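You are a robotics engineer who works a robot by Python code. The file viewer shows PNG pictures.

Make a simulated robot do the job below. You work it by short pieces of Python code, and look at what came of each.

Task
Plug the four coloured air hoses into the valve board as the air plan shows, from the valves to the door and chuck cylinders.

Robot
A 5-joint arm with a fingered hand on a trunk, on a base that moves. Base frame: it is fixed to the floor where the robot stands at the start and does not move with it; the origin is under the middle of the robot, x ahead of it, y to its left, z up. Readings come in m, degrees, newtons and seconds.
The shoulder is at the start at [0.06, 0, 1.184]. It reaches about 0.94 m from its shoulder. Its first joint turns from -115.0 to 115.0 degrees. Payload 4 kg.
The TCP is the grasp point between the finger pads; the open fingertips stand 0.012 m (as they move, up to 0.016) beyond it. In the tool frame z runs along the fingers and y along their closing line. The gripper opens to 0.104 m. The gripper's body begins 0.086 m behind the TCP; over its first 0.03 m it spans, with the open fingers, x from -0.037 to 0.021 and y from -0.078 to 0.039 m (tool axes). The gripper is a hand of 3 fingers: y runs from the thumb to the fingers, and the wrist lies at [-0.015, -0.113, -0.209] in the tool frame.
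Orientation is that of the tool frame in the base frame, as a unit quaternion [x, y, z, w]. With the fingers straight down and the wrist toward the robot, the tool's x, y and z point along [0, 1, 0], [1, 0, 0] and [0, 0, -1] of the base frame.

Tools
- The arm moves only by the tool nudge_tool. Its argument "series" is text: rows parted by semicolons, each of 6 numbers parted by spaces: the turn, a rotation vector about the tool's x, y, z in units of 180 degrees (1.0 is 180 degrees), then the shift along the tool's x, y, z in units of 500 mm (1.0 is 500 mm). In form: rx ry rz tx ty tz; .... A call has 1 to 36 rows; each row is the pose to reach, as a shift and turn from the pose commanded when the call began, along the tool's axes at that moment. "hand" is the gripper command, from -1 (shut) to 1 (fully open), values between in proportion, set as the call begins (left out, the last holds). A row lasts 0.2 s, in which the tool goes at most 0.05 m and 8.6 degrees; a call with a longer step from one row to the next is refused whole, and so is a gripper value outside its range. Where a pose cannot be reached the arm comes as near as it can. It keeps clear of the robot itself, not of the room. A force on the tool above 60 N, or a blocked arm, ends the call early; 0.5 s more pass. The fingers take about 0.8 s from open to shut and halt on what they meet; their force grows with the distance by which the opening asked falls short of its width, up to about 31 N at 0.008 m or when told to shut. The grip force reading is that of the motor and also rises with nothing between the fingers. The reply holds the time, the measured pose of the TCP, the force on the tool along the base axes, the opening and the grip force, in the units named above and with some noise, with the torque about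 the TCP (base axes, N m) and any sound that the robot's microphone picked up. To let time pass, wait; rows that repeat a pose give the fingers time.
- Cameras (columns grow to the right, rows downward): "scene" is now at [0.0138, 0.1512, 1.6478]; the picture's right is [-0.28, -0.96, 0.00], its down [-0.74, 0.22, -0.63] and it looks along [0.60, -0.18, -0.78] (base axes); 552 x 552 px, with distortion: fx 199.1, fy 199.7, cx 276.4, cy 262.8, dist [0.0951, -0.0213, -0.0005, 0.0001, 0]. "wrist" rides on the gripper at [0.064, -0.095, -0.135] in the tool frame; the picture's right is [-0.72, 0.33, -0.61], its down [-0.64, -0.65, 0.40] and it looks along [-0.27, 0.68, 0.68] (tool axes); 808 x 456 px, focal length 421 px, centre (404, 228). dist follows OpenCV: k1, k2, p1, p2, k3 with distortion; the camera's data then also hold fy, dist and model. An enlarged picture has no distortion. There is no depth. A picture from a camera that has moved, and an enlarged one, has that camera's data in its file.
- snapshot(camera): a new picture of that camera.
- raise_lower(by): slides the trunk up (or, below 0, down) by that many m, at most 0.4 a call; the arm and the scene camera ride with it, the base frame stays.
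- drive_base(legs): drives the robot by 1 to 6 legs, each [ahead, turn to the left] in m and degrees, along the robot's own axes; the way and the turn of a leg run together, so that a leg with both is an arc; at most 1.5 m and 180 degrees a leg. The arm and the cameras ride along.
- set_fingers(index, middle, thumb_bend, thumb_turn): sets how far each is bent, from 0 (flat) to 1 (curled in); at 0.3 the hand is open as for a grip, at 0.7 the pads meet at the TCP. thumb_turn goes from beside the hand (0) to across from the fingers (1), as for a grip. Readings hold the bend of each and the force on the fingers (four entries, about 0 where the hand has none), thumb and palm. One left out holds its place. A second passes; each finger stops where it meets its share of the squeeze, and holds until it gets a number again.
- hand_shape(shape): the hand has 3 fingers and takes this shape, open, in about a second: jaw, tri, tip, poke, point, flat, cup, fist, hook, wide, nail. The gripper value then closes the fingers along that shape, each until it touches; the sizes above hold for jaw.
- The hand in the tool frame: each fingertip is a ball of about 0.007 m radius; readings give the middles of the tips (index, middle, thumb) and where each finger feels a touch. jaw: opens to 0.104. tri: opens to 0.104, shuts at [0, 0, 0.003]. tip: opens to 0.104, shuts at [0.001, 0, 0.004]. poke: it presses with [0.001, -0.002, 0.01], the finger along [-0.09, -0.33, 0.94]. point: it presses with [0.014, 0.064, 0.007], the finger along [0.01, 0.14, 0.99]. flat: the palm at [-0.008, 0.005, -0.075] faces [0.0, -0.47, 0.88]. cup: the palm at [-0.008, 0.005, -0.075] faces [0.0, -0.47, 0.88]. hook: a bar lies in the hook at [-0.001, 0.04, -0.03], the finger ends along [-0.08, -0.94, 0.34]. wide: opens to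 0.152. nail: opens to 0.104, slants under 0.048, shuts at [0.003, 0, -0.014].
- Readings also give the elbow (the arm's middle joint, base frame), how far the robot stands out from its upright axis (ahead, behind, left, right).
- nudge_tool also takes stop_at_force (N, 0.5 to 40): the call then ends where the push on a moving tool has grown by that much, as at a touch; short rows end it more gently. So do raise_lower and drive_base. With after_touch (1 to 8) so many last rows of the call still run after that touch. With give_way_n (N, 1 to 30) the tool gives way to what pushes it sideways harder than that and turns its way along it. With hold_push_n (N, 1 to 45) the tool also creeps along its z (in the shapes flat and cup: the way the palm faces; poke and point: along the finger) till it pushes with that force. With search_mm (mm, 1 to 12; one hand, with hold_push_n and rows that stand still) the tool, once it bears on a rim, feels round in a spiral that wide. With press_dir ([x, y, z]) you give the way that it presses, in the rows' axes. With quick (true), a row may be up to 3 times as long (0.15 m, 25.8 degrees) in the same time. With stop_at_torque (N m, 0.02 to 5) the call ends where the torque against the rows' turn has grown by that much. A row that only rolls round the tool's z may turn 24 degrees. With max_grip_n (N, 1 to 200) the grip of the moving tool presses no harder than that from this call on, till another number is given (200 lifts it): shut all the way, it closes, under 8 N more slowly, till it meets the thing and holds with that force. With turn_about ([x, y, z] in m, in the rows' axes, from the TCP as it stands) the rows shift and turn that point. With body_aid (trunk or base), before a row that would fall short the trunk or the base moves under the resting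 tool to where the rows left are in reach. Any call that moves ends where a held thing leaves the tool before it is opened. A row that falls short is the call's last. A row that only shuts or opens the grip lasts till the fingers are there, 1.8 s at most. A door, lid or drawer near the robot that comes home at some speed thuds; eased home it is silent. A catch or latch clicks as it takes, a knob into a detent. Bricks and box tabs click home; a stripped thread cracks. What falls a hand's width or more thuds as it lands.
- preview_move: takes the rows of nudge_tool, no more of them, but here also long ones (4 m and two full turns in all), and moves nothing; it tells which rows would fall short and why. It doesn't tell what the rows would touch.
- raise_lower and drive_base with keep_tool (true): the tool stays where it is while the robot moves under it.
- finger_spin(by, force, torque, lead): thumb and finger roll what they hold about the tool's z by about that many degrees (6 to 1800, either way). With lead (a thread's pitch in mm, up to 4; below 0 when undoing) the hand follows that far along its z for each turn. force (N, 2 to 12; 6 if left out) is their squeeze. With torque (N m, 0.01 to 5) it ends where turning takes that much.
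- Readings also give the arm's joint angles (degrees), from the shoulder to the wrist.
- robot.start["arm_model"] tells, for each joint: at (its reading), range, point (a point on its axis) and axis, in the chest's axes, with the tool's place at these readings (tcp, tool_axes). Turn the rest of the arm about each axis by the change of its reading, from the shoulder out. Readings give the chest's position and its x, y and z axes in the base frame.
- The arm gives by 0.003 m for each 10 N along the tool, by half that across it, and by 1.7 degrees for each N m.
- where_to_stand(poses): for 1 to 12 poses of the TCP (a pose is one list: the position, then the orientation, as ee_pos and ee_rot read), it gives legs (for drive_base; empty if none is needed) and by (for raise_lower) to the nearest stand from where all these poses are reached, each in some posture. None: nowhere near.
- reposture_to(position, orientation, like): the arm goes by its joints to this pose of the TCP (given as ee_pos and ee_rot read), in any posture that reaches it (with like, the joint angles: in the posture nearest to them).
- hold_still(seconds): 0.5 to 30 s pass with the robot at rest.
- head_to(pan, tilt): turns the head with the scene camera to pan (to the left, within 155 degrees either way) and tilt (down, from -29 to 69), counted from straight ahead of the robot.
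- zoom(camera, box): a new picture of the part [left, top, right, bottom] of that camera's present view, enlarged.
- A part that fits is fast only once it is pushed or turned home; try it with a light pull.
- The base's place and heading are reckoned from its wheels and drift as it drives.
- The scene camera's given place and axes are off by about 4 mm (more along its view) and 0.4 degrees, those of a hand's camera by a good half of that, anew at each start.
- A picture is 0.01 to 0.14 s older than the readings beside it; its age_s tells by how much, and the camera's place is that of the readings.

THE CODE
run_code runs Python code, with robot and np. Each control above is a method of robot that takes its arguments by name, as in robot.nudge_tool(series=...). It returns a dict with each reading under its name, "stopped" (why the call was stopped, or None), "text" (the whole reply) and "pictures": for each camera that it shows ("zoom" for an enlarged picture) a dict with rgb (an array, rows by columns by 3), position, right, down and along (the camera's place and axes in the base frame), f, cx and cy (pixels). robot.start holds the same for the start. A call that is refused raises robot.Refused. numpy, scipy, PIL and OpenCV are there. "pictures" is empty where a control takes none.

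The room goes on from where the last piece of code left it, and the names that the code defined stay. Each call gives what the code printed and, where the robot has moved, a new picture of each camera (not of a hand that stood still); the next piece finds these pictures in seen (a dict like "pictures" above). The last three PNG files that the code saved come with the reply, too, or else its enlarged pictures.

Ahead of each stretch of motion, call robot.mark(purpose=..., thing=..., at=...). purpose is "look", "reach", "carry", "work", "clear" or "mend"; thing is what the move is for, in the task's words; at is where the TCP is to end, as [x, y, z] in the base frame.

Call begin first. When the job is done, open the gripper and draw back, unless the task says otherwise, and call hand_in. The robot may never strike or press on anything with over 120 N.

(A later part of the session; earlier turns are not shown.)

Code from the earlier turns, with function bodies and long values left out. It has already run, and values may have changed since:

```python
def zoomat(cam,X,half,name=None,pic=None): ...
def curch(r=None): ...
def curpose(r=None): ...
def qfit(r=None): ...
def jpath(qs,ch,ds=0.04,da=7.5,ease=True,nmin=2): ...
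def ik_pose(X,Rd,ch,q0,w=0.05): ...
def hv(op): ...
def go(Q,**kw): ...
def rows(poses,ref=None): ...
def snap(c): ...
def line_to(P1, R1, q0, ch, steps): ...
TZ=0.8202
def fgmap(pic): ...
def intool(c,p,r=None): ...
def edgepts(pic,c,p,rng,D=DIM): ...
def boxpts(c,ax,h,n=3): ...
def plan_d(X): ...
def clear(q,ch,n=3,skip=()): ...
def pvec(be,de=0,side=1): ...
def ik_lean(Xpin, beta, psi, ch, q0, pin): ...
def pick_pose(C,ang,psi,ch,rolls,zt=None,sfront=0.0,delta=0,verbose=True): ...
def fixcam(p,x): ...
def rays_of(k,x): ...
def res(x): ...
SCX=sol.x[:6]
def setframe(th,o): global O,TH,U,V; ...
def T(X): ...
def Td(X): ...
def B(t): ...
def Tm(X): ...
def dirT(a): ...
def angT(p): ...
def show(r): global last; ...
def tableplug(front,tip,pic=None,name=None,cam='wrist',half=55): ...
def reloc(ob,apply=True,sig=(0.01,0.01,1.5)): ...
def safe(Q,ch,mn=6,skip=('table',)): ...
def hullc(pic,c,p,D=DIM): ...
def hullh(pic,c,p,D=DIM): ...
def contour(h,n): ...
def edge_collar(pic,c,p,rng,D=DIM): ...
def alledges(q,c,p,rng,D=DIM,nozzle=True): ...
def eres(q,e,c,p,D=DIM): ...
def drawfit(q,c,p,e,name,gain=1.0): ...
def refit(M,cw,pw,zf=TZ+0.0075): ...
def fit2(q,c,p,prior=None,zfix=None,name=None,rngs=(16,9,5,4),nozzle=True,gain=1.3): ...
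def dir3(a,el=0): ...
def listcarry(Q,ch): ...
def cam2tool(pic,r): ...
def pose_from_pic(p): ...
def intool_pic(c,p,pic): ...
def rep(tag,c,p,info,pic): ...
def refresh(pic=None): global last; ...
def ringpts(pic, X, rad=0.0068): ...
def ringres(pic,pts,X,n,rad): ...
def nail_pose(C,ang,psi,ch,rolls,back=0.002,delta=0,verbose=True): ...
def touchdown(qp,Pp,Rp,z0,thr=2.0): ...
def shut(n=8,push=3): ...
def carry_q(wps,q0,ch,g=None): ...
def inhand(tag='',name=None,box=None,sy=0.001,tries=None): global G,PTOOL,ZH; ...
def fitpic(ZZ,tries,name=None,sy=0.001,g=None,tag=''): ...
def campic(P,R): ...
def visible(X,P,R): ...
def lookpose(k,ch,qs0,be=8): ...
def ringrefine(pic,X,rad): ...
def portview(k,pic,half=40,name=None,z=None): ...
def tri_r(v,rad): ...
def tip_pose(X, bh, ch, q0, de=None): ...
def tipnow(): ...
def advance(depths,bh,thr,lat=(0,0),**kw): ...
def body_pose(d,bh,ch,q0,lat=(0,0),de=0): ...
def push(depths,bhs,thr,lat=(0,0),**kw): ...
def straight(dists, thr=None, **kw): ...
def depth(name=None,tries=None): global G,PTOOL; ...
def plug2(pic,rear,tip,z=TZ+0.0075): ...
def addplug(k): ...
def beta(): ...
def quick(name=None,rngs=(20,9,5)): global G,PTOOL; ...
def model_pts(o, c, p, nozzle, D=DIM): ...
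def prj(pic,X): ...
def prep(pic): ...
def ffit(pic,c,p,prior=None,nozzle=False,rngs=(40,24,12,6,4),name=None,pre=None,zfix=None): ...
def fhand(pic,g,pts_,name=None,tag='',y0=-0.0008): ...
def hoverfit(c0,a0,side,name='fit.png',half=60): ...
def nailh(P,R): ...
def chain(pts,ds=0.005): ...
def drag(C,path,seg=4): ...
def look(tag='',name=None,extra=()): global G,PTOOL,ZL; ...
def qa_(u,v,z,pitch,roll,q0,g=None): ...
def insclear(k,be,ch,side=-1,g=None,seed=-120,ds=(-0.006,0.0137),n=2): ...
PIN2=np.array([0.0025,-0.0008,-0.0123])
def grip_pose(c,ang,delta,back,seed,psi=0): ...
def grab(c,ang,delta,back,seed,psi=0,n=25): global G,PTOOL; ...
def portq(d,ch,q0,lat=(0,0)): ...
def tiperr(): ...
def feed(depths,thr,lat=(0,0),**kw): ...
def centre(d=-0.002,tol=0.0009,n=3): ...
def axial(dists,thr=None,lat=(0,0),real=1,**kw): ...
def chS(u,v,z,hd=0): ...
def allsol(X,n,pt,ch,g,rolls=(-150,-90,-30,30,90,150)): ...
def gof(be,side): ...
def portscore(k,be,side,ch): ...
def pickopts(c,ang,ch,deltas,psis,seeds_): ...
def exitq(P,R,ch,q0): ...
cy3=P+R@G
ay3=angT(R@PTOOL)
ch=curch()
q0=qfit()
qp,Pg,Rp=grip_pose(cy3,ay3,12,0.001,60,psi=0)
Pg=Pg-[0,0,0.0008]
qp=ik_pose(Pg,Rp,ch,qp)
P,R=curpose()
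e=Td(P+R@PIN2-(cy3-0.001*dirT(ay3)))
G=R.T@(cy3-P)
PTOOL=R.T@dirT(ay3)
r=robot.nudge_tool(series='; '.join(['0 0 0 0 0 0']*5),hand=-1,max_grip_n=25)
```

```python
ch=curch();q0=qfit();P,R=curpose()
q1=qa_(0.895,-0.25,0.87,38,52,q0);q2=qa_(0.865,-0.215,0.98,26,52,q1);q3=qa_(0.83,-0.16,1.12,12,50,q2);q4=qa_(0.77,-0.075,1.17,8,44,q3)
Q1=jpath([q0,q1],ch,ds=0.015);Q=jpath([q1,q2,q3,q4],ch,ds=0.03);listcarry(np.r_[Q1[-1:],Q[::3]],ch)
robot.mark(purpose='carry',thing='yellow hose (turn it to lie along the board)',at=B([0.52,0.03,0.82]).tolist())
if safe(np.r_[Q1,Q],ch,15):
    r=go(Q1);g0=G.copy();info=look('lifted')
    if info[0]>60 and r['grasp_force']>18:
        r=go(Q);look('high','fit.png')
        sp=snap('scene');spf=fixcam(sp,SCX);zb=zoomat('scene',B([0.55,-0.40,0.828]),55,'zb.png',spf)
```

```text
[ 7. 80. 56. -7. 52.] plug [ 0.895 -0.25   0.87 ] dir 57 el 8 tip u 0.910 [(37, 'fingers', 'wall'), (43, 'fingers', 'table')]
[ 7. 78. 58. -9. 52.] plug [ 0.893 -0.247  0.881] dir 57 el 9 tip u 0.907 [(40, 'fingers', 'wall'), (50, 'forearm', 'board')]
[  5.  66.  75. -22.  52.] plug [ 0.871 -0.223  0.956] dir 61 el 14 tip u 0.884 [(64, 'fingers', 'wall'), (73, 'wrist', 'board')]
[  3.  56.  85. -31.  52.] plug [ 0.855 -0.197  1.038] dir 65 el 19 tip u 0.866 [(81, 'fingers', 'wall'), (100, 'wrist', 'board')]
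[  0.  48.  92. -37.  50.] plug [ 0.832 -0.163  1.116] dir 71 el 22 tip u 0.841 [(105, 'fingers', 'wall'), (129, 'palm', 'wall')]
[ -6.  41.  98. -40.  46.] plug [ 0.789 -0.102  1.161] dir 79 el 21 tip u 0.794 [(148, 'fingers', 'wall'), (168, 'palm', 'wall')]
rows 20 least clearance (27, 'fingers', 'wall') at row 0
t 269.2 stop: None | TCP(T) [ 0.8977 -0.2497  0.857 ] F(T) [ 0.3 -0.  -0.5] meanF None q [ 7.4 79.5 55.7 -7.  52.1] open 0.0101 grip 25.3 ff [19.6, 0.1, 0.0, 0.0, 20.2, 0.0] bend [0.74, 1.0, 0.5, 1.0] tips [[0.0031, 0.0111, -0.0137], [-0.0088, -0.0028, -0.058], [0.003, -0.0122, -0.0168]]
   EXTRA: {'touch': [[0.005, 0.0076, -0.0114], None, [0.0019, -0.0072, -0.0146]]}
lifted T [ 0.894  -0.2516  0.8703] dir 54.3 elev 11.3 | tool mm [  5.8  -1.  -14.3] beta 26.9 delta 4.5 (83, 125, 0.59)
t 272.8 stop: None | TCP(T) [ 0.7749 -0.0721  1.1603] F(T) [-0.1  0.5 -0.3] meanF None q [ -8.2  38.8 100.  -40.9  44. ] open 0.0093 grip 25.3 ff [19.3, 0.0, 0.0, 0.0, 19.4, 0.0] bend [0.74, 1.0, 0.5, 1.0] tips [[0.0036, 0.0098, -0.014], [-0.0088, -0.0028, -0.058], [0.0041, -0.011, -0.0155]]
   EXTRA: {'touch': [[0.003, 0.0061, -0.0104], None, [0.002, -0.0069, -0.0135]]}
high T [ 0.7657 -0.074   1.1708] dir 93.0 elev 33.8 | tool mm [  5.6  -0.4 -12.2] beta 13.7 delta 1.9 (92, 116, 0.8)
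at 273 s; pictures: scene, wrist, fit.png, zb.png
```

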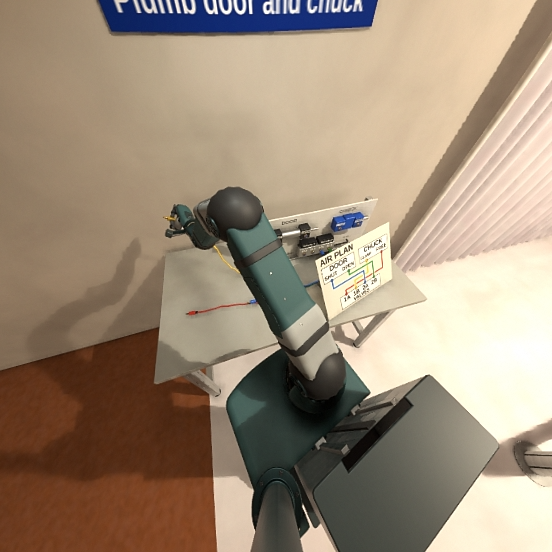

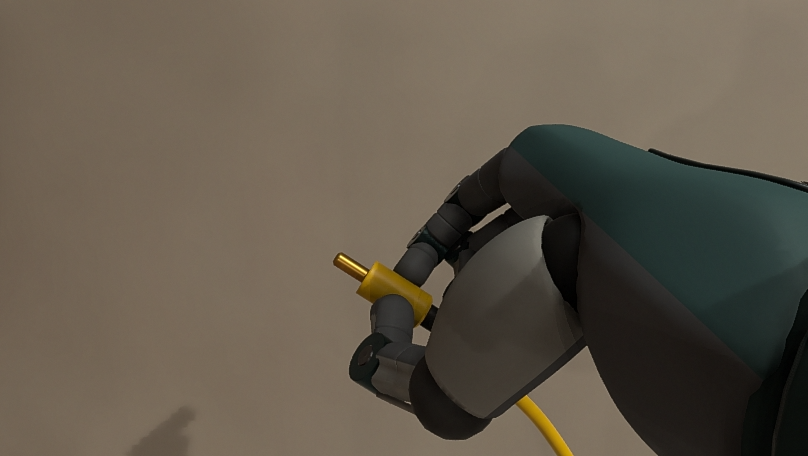

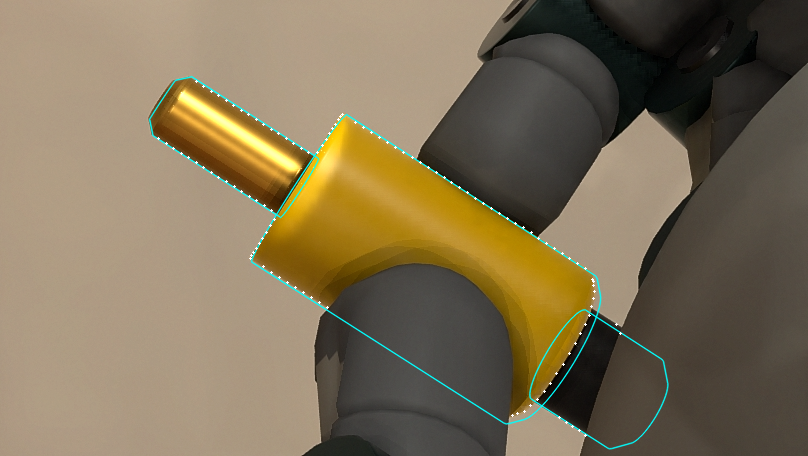

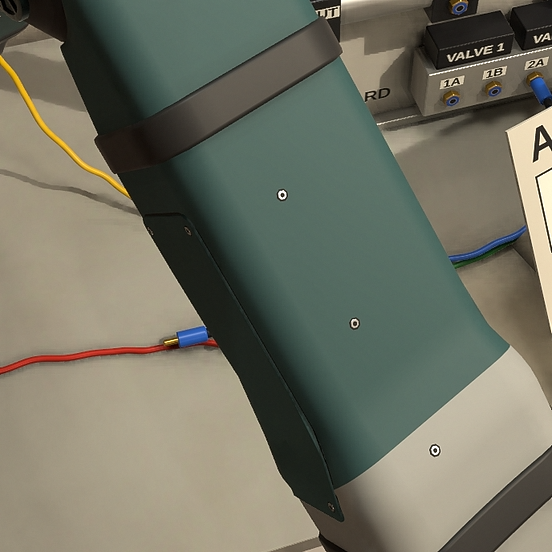

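```python
ch=curch();q0=qfit()
q1=qa_(0.66,-0.015,1.165,12,36,q0);q2=qa_(0.55,0.005,1.15,16,30,q1);q3=qa_(0.46,0.0,1.125,18,30,q2)
Q=jpath([q0,q1,q2,q3],ch,ds=0.03);listcarry(Q[::2],ch)
if safe(Q,ch,15):
    r=go(Q);look('high','fit.png',extra=[(5,0),(-5,0)])
    sp=snap('scene');spf=fixcam(sp,SCX);zb=zoomat('scene',B([0.55,-0.36,0.828]),55,'zb.png',spf)
```

```text
[ -9.  38. 101. -41.  43.] plug [ 0.757 -0.067  1.171] dir 94 el 33 tip u 0.755 [(178, 'fingers', 'wall'), (196, 'palm', 'wall')]
[-13.  35. 106. -41.  40.] plug [ 0.714 -0.039  1.17 ] dir 98 el 29 tip u 0.710 [(220, 'fingers', 'wall'), (234, 'palm', 'wall')]
[-17.  31. 113. -41.  36.] plug [ 0.661 -0.015  1.165] dir 102 el 25 tip u 0.656 [(271, 'fingers', 'wall'), (282, 'palm', 'wall')]
[-20.  26. 120. -42.  32.] plug [ 0.605 -0.001  1.16 ] dir 107 el 21 tip u 0.597 [(319, 'fingers', 'table'), (326, 'fingers', 'wall')]
[-24.  22. 127. -43.  30.] plug [0.548 0.005 1.149] dir 111 el 18 tip u 0.539 [(309, 'fingers', 'table'), (345, 'ring', 'table')]
[-28.  20. 134. -46.  30.] plug [0.492 0.004 1.134] dir 114 el 18 tip u 0.481 [(294, 'fingers', 'table'), (333, 'ring', 'table')]
[-30.  19. 139. -49.  30.] plug [ 0.46  -0.     1.125] dir 116 el 18 tip u 0.449 [(285, 'fingers', 'table'), (325, 'ring', 'table')]
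rows 13 least clearance (178, 'fingers', 'wall') at row 0
t 276.6 stop: None | TCP(T) [0.4657 0.0024 1.1122] F(T) [ 0.6 -0.2  0.3] meanF None q [-30.   18.4 138.9 -49.3  29.9] open 0.0097 grip 24.8 ff [20.9, 0.1, 0.1, 0.1, 20.9, 0.0] bend [0.74, 1.0, 0.5, 1.0] tips [[0.0036, 0.0098, -0.014], [-0.0088, -0.0028, -0.058], [0.0032, -0.0119, -0.0166]]
   EXTRA: {'touch': [[0.0012, 0.0066, -0.0099], None, [0.0039, -0.0066, -0.0141]]}
high T [0.4596 0.0013 1.1251] dir 117.5 elev 17.8 | tool mm [  5.5  -0.6 -12.3] beta 12.7 delta 0.6 (97, 116, 0.85)
at 277 s; pictures: scene, wrist, fit.png, zb.png
```

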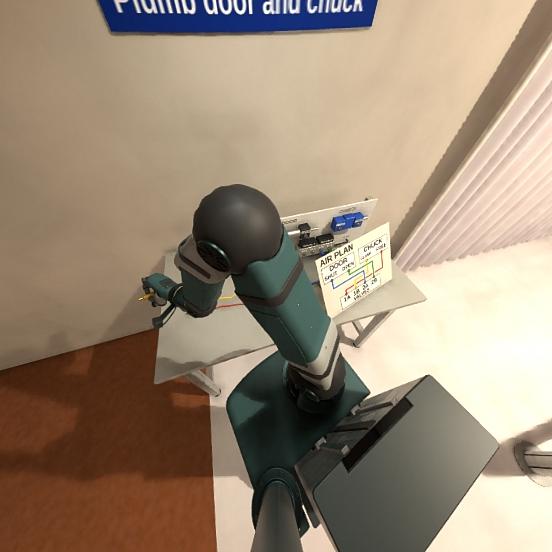

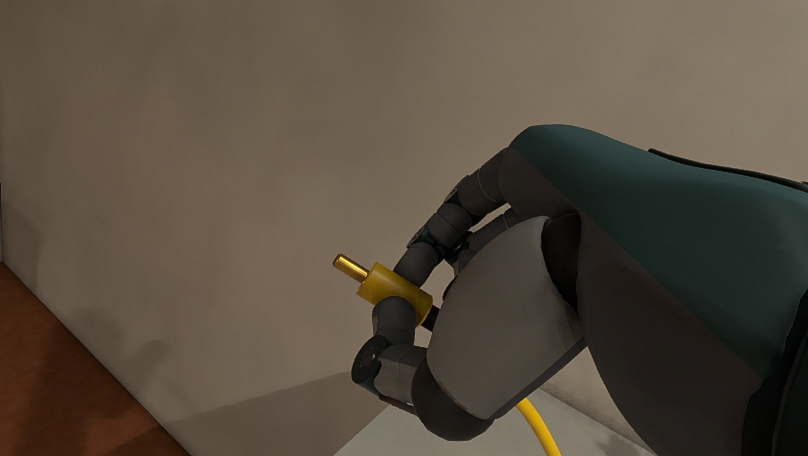

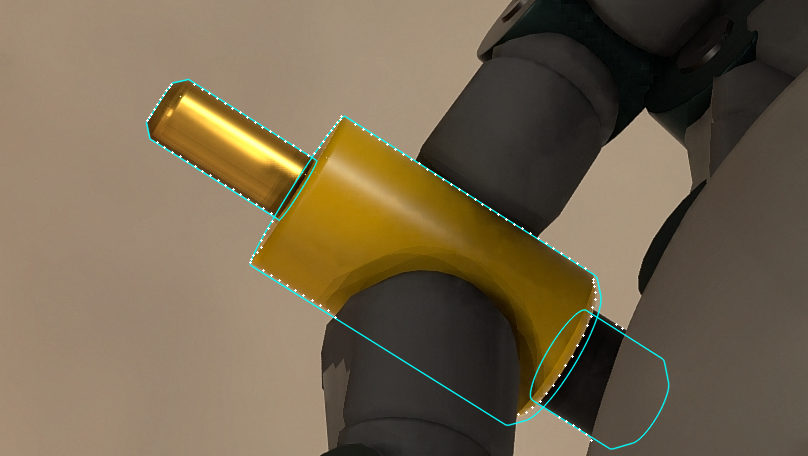

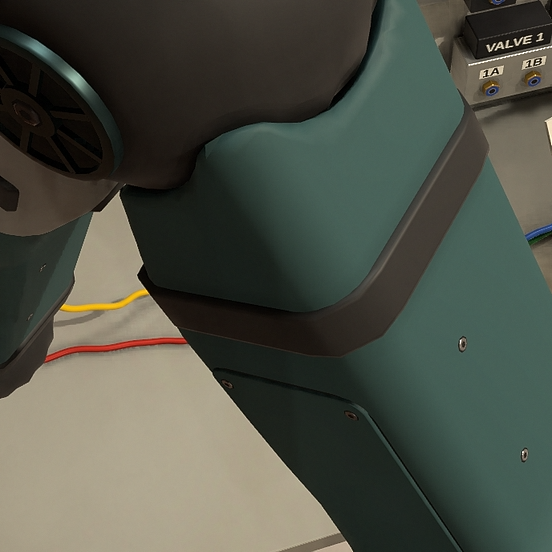

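```python
ch=curch();q0=qfit()
q1=qa_(0.47,0.04,1.05,26,32,q0);q2=qa_(0.52,0.05,0.96,38,40,q1)
Q=jpath([q0,q1,q2],ch,ds=0.03);listcarry(Q[::2],ch)
if safe(Q,ch,15):
    r=go(Q);look('low',extra=[(5,0),(20,0)])
    sp=snap('scene');spf=fixcam(sp,SCX);zb=zoomat('scene',B([0.55,-0.36,0.828]),55,'zb.png',spf)
```

```text
[-30.  20. 138. -49.  30.] plug [0.46  0.007 1.116] dir 118 el 18 tip u 0.447 [(277, 'fingers', 'table'), (318, 'ring', 'table')]
[-32.  27. 132. -46.  31.] plug [0.463 0.029 1.077] dir 117 el 17 tip u 0.451 [(240, 'fingers', 'table'), (286, 'ring', 'table')]
[-32.  35. 126. -42.  33.] plug [0.477 0.046 1.03 ] dir 115 el 17 tip u 0.466 [(197, 'fingers', 'table'), (243, 'palm', 'table')]
[-30.  42. 118. -35.  37.] plug [0.502 0.052 0.984] dir 109 el 18 tip u 0.493 [(155, 'fingers', 'table'), (194, 'palm', 'table')]
[-29.  45. 114. -31.  40.] plug [0.52 0.05 0.96] dir 105 el 18 tip u 0.513 [(132, 'fingers', 'table'), (168, 'palm', 'table')]
rows 9 least clearance (387, 'forearm', 'board') at row 8
t 279.0 stop: None | TCP(T) [0.5235 0.0481 0.9447] F(T) [ 0.1  0.4 -0.5] meanF None q [-28.9  45.4 113.8 -31.   39.7] open 0.0097 grip 25.4 ff [21.4, 0.0, 0.1, 0.0, 20.8, 0.0] bend [0.74, 1.0, 0.5, 1.0] tips [[0.0036, 0.0098, -0.014], [-0.0088, -0.0028, -0.058], [0.0024, -0.0118, -0.0154]]
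   EXTRA: {'touch': [[0.0005, 0.0056, -0.0092], None, [0.0027, -0.007, -0.0152]]}
low T [0.5207 0.0475 0.9587] dir 106.7 elev 16.3 | tool mm [  5.6  -1.  -13. ] beta 13.7 delta -1.5 (100, 127, 0.81)
at 279 s; pictures: scene, wrist, zb.png
```

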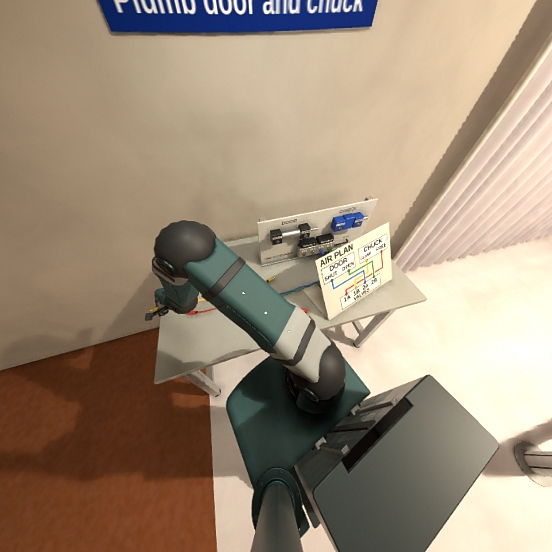

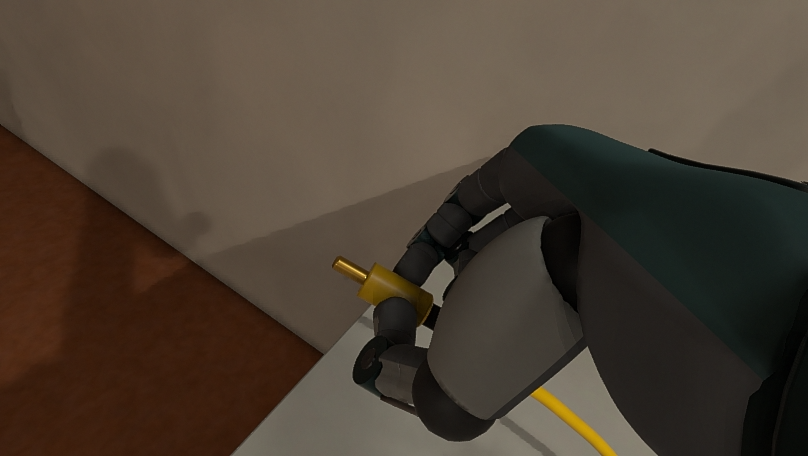

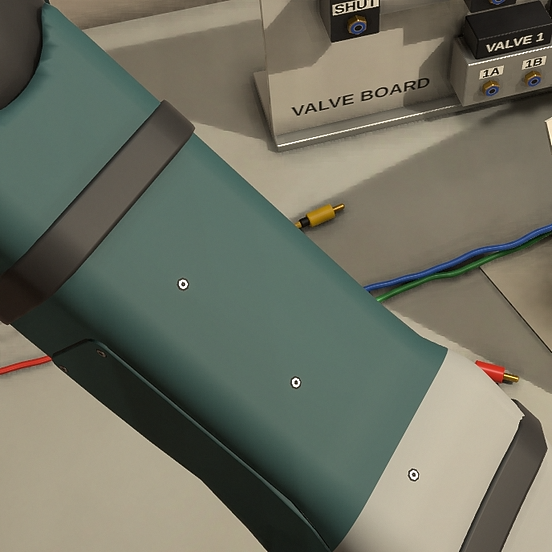

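```python
zbf=fixcam(zb,SCX);c,an,L=plug2(zbf,(309,218),(344,206));print(T(c),an,L)
ch=curch();q0=qfit()
q1=qa_(0.565,0.045,0.89,46,44,q0);q2=qa_(0.605,0.04,0.838,52,42,q1)
Q=jpath([q0,q1,q2],ch,ds=0.025);listcarry(Q[-3:],ch)
if safe(Q,ch,15) and clear(Q[-1],ch,1)[0][0]>2:
    r=go(Q);look('down',extra=[(5,0),(20,0)])
    sp=snap('scene');spf=fixcam(sp,SCX);zb=zoomat('scene',B([0.55,-0.40,0.828]),46,'zb.png',spf)
```

```text
[ 0.6112 -0.4218  0.8277] -83.69162210576495 0.038608906537829134
[-24.  62.  92. -15.  43.] plug [0.588 0.042 0.859] dir 97 el 13 tip u 0.585 [(30, 'fingers', 'table'), (64, 'palm', 'table')]
[-24.  64.  89. -12.  43.] plug [0.599 0.041 0.845] dir 96 el 12 tip u 0.596 [(17, 'fingers', 'table'), (51, 'palm', 'table')]
[-23.  66.  86. -10.  42.] plug [0.605 0.04  0.838] dir 96 el 11 tip u 0.602 [(9, 'fingers', 'table'), (44, 'palm', 'table')]
rows 8 least clearance (307, 'fingers', 'wall') at row 7
t 281.0 stop: None | TCP(T) [0.6059 0.039  0.8235] F(T) [0.4 0.2 0.1] meanF None q [-23.3  65.5  86.9 -10.6  42.3] open 0.0097 grip 24.9 ff [21.7, 0.0, 0.0, 0.0, 20.8, 0.0] bend [0.74, 1.0, 0.5, 1.0] tips [[0.0036, 0.0098, -0.014], [-0.0088, -0.0028, -0.058], [0.0024, -0.0118, -0.0154]]
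   EXTRA: {'touch': [[0.0017, 0.0059, -0.0098], None, [0.0017, -0.0075, -0.0145]]}
down T [0.6051 0.0406 0.8384] dir 97.2 elev 11.1 | tool mm [  5.5  -0.9 -12.9] beta 13.9 delta -2.6 (90, 128, 0.72)
at 281 s; pictures: scene, wrist, zb.png
```

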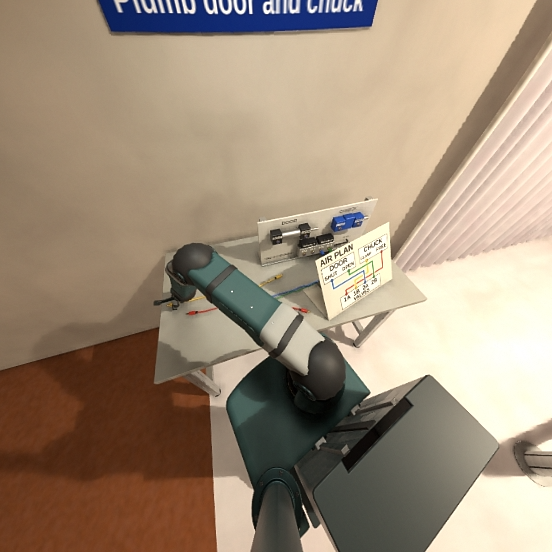

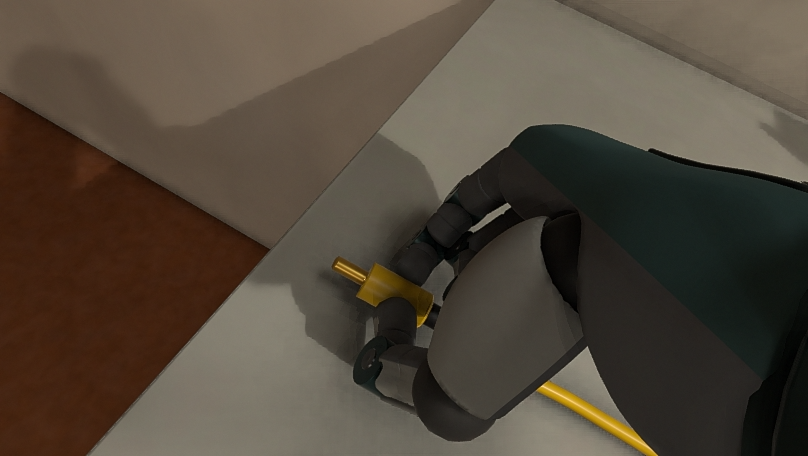

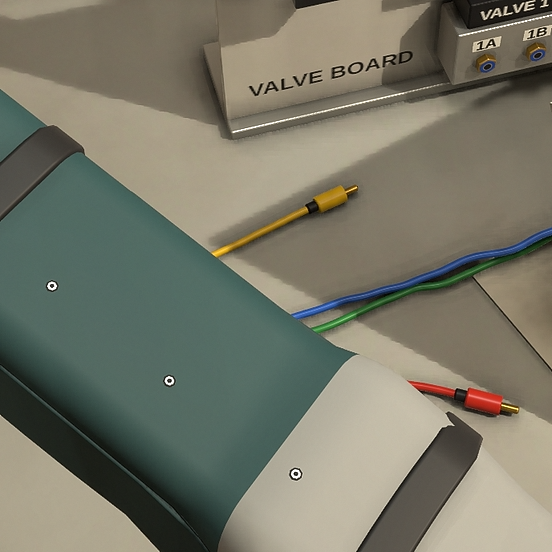

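```python
zbf=fixcam(zb,SCX);cy,ay,L=plug2(zbf,(317,204),(357,188));print(T(cy),ay,L)
def delta_for(c,ang,be,seed,ch=None):
    ch=ch or curch()
    def f(de):
        q,P,R=nail_pose(c,ang,0,ch,[seed],back=0,delta=de,verbose=False);pt=R.T@dirT(ang);return np.degrees(np.arctan2(pt[2],abs(pt[0])))-be
    a,b=0.,-5.;fa,fb=f(a),f(b)
    for i in range(5):
        if abs(fb)<0.2: break
        a,b,fa=b,float(np.clip(b-fb*(b-a)/(fb-fa),-35,35)),fb;fb=f(b)
    return b
ch=curch();refresh();P,R=curpose();q0=qfit()
de=delta_for(cy,ay,26,-35);print('delta',de)
qp,Pp,Rp=nail_pose(cy,ay,0,ch,[-35],back=0.003,delta=de)
qh=ik_pose(Pp+[0,0,0.04],Rp,ch,qp);qu=ik_pose(P+[0,0,0.03],R,ch,q0)
G=np.array([0.003,-0.0006,-0.013]);qm=qa_(0.60,-0.2,0.90,50,0,qu)
Q=jpath([q0,qu,qm,qh],ch)
if safe(Q,ch,15):
    robot.mark(purpose='clear',thing='yellow hose left end',at=(P+[0,0,0.03]).tolist())
    r=robot.nudge_tool(series=rows([(P-[0,0,0.004],R)]*2),hand=hv(0.026));show(r)
    robot.mark(purpose='reach',thing='yellow hose plug',at=Pp.tolist())
    r=go(Q)
    cy2,ay2=hoverfit(cy,ay,-1)
```

```text
[ 0.6143 -0.4652  0.8277] -80.39469437240244 0.03881101574100998
delta -12.787130976469172
nail q [ 22.6  57.6 117.5 -39.  -38.4] err 0.0000 beta 25.6 side -1.0 wrist [ 0.484 -0.442  1.011] [(52, 'fingers', 'foot'), (66, 'fingers', 'bfoot'), (68, 'fingers', 'board')]
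rows 16 least clearance (58, 'fingers', 'board') at row 13
t 281.8 stop: None | TCP(T) [0.6045 0.0393 0.8202] F(T) [-0.3 -1.6  0. ] meanF None q [-23.2  66.2  86.6 -11.   42.3] open 0.0239 grip 0.0 ff [0.1, 0.0, 0.0, 0.0, 0.0, 0.0] bend [0.72, 0.99, 0.5, 1.0] tips [[0.0027, 0.0189, -0.0136], [-0.0097, -0.0036, -0.0563], [0.0018, -0.0201, -0.0148]]
t 285.5 stop: None | TCP(T) [ 0.6175 -0.4711  0.8599] F(T) [-1.1 -0.3  0.3] meanF None q [ 22.5  49.8 121.8 -35.5 -38.6] open 0.0269 grip 0.0 ff [0.1, 0.0, 0.0, 0.0, 0.0, 0.0] bend [0.71, 0.93, 0.5, 1.0] tips [[0.0027, 0.0202, -0.0145], [-0.0094, -0.0039, -0.0478], [0.0017, -0.0206, -0.0146]]
plug [ 0.616  -0.4675  0.8277] dir -77.5 (101, 115, 0.44)
at 285 s; pictures: scene, wrist, fit.png
```

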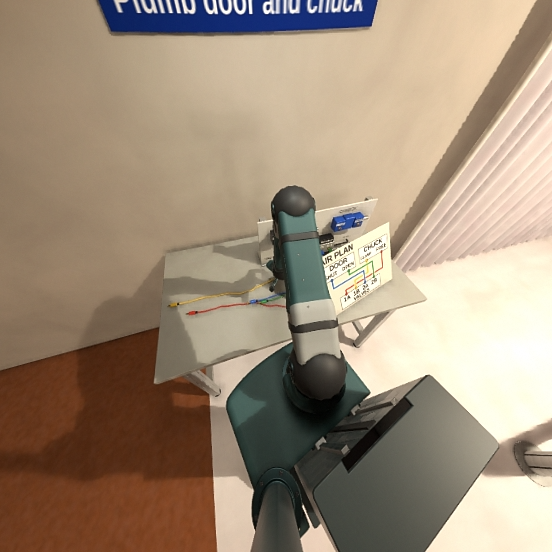

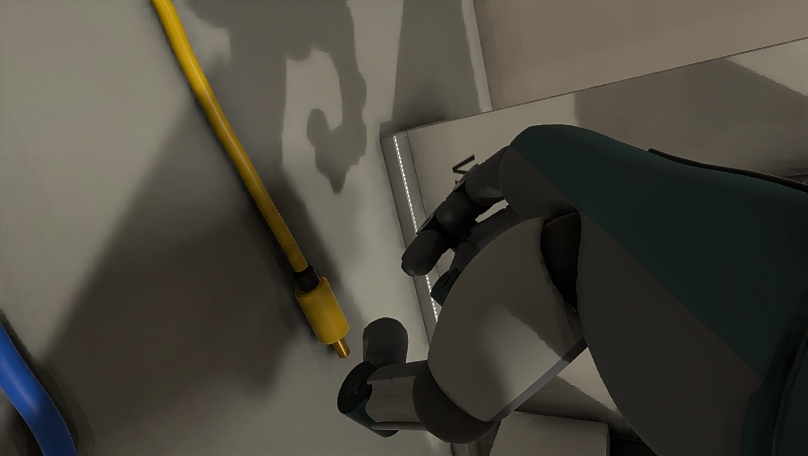

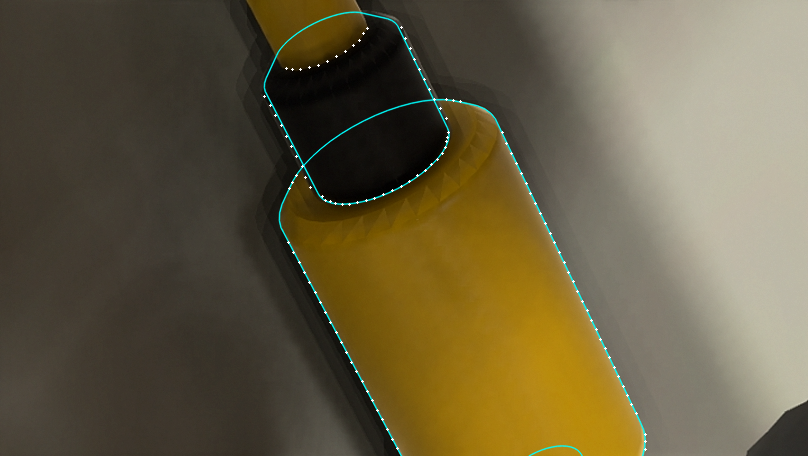

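```python
def grab(c,ang,delta,back,seed,psi=0,n=25,dz=-0.0008):
    global G,PTOOL
    qp,Pg,Rp=grip_pose(c,ang,delta,back,seed,psi);Pg=Pg+[0,0,dz];ch=curch();refresh();h=curpose()[0][2]-Pg[2]
    r=go(line_to(Pg,Rp,qp,ch,[Pg+[0,0,z] for z in (0.75*h,0.45*h,0.2*h,0.002,0.0003,0.0003)]))
    X=c-back*dirT(ang);X[2]=TZ+0.0075
    refresh();P,R=curpose();e=Td(P+R@PIN2-X);print('pinch - plug axis (mm)',(e*1000).round(1))
    if r['stopped'] or np.linalg.norm(e)>0.005 or r['ft_force'][2]>4: print('not closing');return None
    dd=np.array([0,0,-np.clip(e[2]-0.0003,0,0.002)]) if e[2]>0.0012 else np.zeros(3)
    r=robot.nudge_tool(series=rows([(P+dd,R)]*4),hand=-1,max_grip_n=n);show(r)
    refresh();P,R=curpose();G=R.T@(c-P);PTOOL=R.T@dirT(ang);b=beta()
    return look('gripped','fit.png',extra=[(b,0),(b,delta/2)])
de=delta_for(cy2,ay2,25,-35);print(de)
info=grab(cy2,ay2,de,0.003,-35)
```

```text
-8.748649402318735
nail q [ 22.9  57.5 116.9 -37.9 -37.3] err 0.0000 beta 24.7 side -1.0 wrist [ 0.487 -0.445  1.012] [(50, 'fingers', 'foot'), (64, 'fingers', 'bfoot'), (66, 'fingers', 'board')]
t 286.8 stop: None | TCP(T) [ 0.6194 -0.4716  0.8175] F(T) [ 0.3 -0.6  0. ] meanF None q [ 22.8  56.9 117.5 -37.7 -37.2] open 0.0269 grip 0.0 ff [0.0, 0.0, 0.0, 0.0, 0.1, 0.1] bend [0.71, 0.93, 0.5, 1.0] tips [[0.0027, 0.0202, -0.0145], [-0.0094, -0.0039, -0.0478], [0.0017, -0.0206, -0.0146]]
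pinch - plug axis (mm) [ 0.1 -0.5  1.3]
t 288.7 stop: None | TCP(T) [ 0.6186 -0.4715  0.8165] F(T) [-0.   0.2 -0.3] meanF [ 0.07 -0.18  0.67] q [ 22.8  57.2 117.4 -37.8 -37.2] open 0.0109 grip 11.5 ff [9.7, 0.0, 0.0, 0.1, 11.2, 0.1] bend [0.74, 0.99, 0.5, 1.0] tips [[0.0031, 0.0117, -0.0134], [-0.0088, -0.0039, -0.0563], [0.0032, -0.0138, -0.0158]]
   EXTRA: {'touch': [[0.0021, 0.0067, -0.013], None, [0.0017, -0.0074, -0.0126]]}
gripped T [ 0.6159 -0.4667  0.8289] dir -73.3 elev 1.1 | tool mm [  0.4  -0.9 -12.6] beta 23.4 delta -4.7 (94, 110, 0.74)
at 289 s; pictures: scene, wrist, fit.png
```

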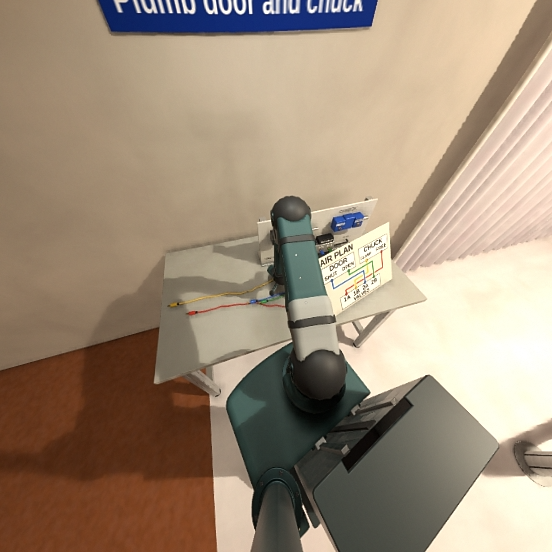

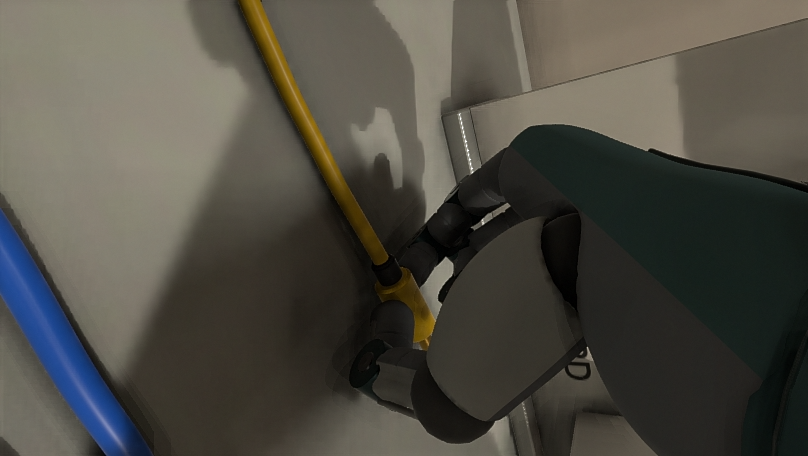

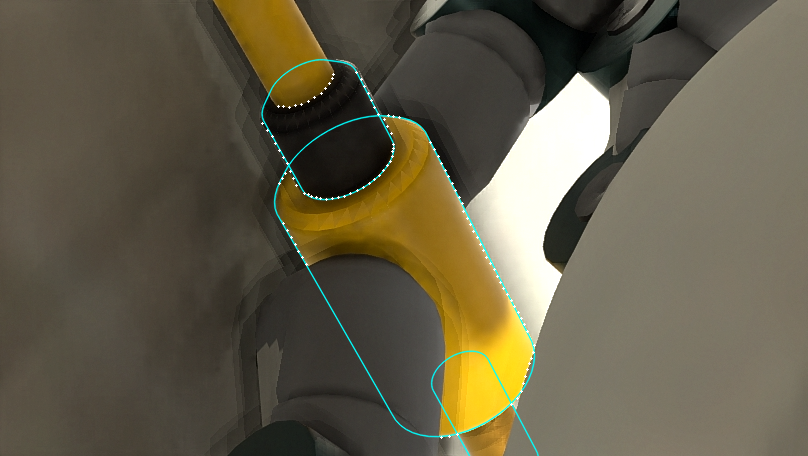

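```python
r=robot.nudge_tool(series='; '.join(['0 0 0 0 0 0']*3),hand=-1,max_grip_n=26);show(r)
look('gripped','fit.png')
```

```text
t 289.4 stop: None | TCP(T) [ 0.6186 -0.4715  0.8165] F(T) [-0.3  0.1  0.5] meanF [-0.34 -0.04  0.54] q [ 22.8  57.2 117.4 -37.8 -37.2] open 0.0109 grip 11.8 ff [9.7, 0.0, 0.1, 0.0, 11.1, 0.1] bend [0.74, 1.0, 0.5, 1.0] tips [[0.0031, 0.0117, -0.0134], [-0.0094, -0.0034, -0.0595], [0.0032, -0.0138, -0.0158]]
   EXTRA: {'touch': [[0.0029, 0.0068, -0.0125], None, [0.0026, -0.0078, -0.0133]]}
gripped T [ 0.6159 -0.4667  0.8289] dir -73.2 elev 1.1 | tool mm [  0.4  -0.9 -12.6] beta 23.4 delta -4.5 (86, 110, 0.61)
at 289 s; pictures: scene, wrist, fit.png
```

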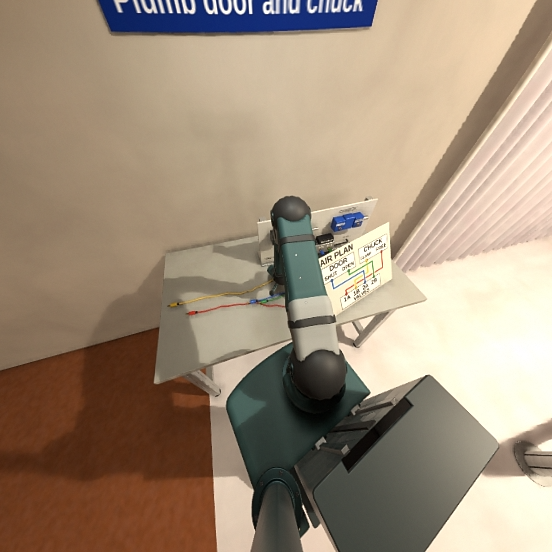

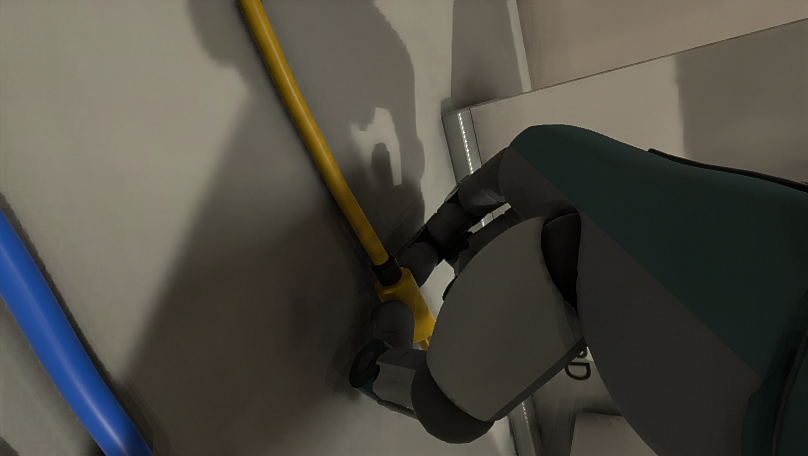

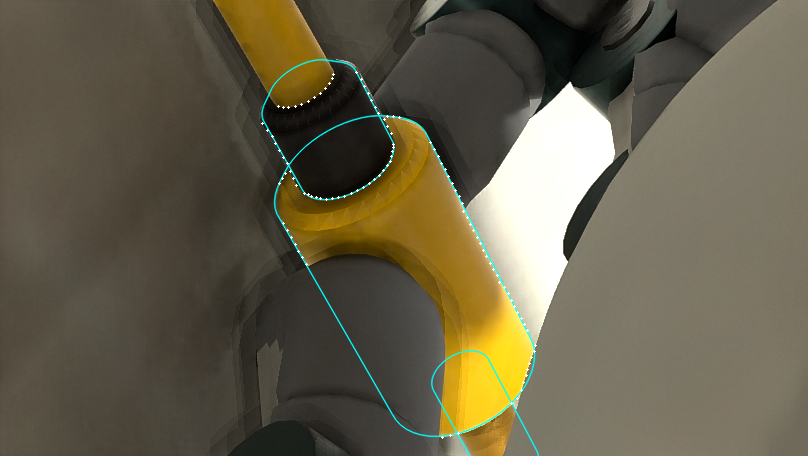

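```python
def reclose(n=26):
    r=robot.nudge_tool(series='0 0 0 0 0 0',hand=hv(0.017));show(r)
    r=robot.nudge_tool(series='; '.join(['0 0 0 0 0 0']*3),hand=-1,max_grip_n=n);show(r)
    return look('gripped','fit.png')
reclose()
```

```text
t 290.3 stop: None | TCP(T) [ 0.6187 -0.4716  0.8165] F(T) [-0.9  0.2  0.2] meanF [-0.33 -0.26  0.31] q [ 22.8  57.2 117.4 -37.9 -37.2] open 0.0162 grip 0.1 ff [0.3, 0.1, 0.0, 0.0, 0.0, 0.1] bend [0.73, 1.0, 0.5, 1.0] tips [[0.0029, 0.0138, -0.0138], [-0.0094, -0.0034, -0.0595], [0.0032, -0.0168, -0.0162]]
t 291.7 stop: None | TCP(T) [ 0.6186 -0.4715  0.8165] F(T) [-0.9 -0.6 -0.7] meanF [0.28 0.   1.06] q [ 22.8  57.2 117.4 -37.8 -37.2] open 0.0104 grip 11.8 ff [9.1, 0.0, 0.1, 0.0, 9.8, 0.0] bend [0.74, 0.99, 0.5, 1.0] tips [[0.0031, 0.0104, -0.0142], [-0.008, -0.0037, -0.056], [0.0036, -0.0142, -0.0151]]
   EXTRA: {'touch': [[0.0026, 0.0066, -0.0121], None, [0.0025, -0.0082, -0.0135]]}
gripped T [ 0.6159 -0.4669  0.8287] dir -72.7 elev 0.2 | tool mm [  0.4  -0.9 -12.4] beta 24.3 delta -4.1 (91, 109, 0.64)
at 292 s; pictures: scene, wrist, fit.png
```

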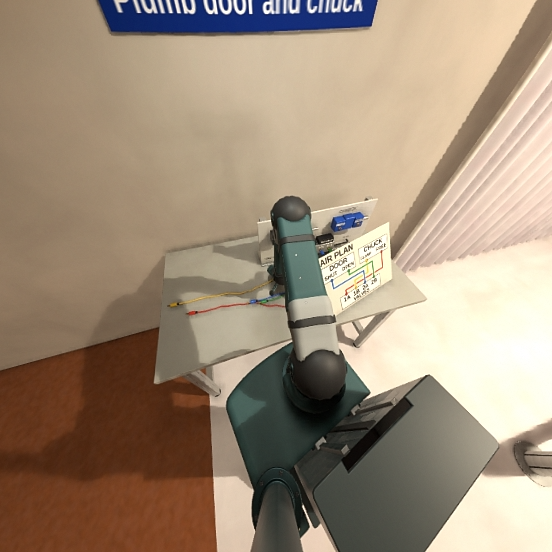

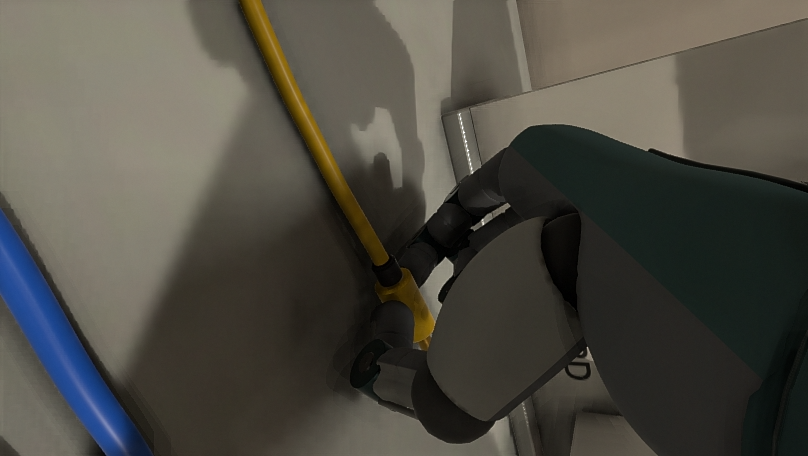

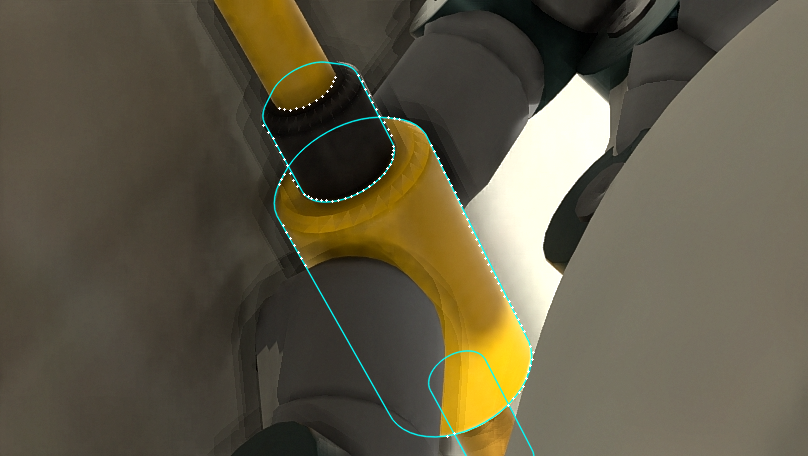

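```python
r=robot.nudge_tool(series='; '.join(['0 0 0 0 0 0']*3),hand=-1,max_grip_n=55);show(r)
look('gripped','fit.png')
```

```text
t 292.4 stop: None | TCP(T) [ 0.6186 -0.4715  0.8164] F(T) [0.  0.6 1.9] meanF [ 0.05 -0.12  0.56] q [ 22.8  57.2 117.4 -37.9 -37.2] open 0.0103 grip 14.5 ff [10.8, 0.0, 0.0, 0.0, 11.4, 0.0] bend [0.74, 1.0, 0.5, 1.0] tips [[0.0031, 0.0104, -0.0142], [-0.0083, -0.0036, -0.059], [0.0032, -0.0137, -0.0152]]
   EXTRA: {'touch': [[0.0034, 0.0068, -0.0129], None, [0.0018, -0.008, -0.0128]]}
gripped T [ 0.6158 -0.4667  0.8288] dir -72.7 elev 0.2 | tool mm [  0.5  -1.  -12.6] beta 24.3 delta -4.1 (90, 110, 0.58)
at 292 s; pictures: scene, wrist, fit.png
```

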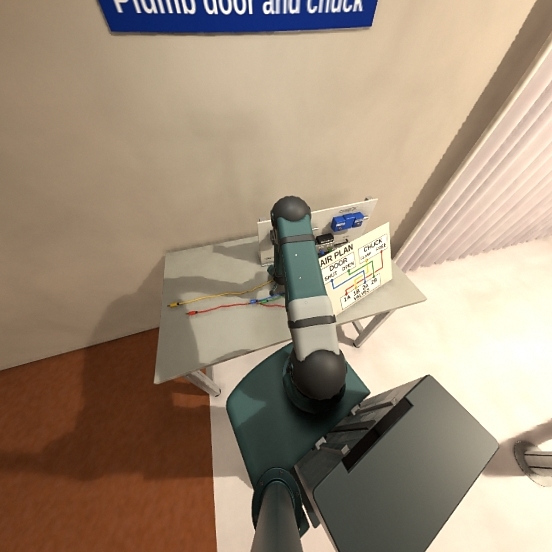

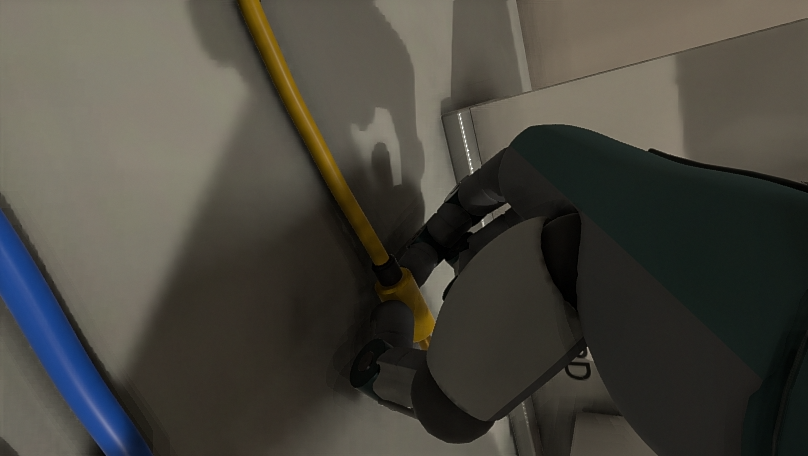

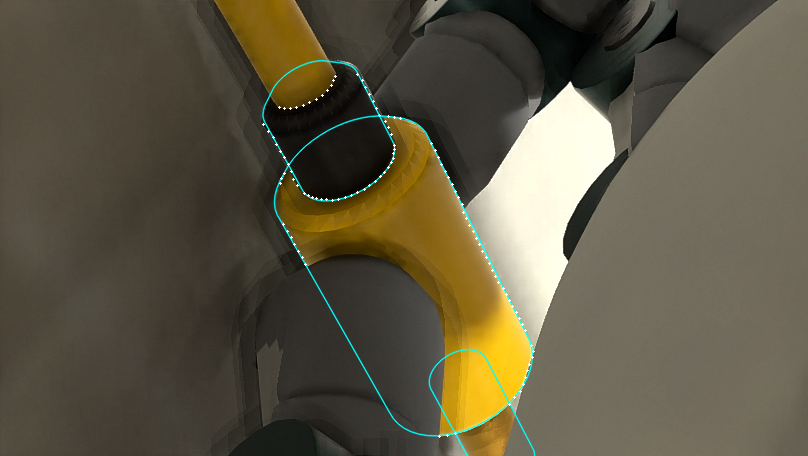

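```python
refresh();P,R=curpose()
r=robot.nudge_tool(series=rows([(P,R),(P-[0,0,0.0015],R),(P-[0,0,0.0015],R)]),hand=hv(0.019));show(r)
r=robot.nudge_tool(series='; '.join(['0 0 0 0 0 0']*3),hand=-1,max_grip_n=28);show(r)
look('gripped','fit.png')
```

```text
t 293.8 stop: None | TCP(T) [ 0.6192 -0.472   0.8163] F(T) [-0.2  0.4  3.2] meanF None q [ 22.8  57.4 117.2 -38.  -37.2] open 0.0185 grip 0.0 ff [3.1, 0.1, 0.1, 0.1, 0.4, 0.0] bend [0.73, 1.0, 0.5, 1.0] tips [[0.0035, 0.0151, -0.0155], [-0.0083, -0.0036, -0.059], [0.0028, -0.0173, -0.0156]]
   EXTRA: {'touch': [[0.0064, 0.0102, -0.0078], None, [0.0089, -0.0114, -0.0093]]}
t 294.9 stop: None | TCP(T) [ 0.6189 -0.4719  0.8166] F(T) [0.7 1.5 2.7] meanF [ 0.6  -0.25  3.92] q [ 22.8  57.3 117.3 -38.1 -37.2] open 0.0116 grip 28.3 ff [24.5, 0.0, 0.1, 0.0, 24.5, 0.0] bend [0.74, 0.96, 0.5, 1.0] tips [[0.0044, 0.0122, -0.0155], [-0.0091, -0.0045, -0.0513], [0.0033, -0.0116, -0.016]]
   EXTRA: {'touch': [[0.0022, 0.0081, -0.0123], None, [0.0018, -0.0066, -0.0123]]}
gripped T [ 0.6164 -0.4653  0.8276] dir -73.3 elev 0.2 | tool mm [  0.5  -0.5 -13.5] beta 24.4 delta -4.6 (85, 107, 0.68)
at 295 s; pictures: scene, wrist, fit.png
```

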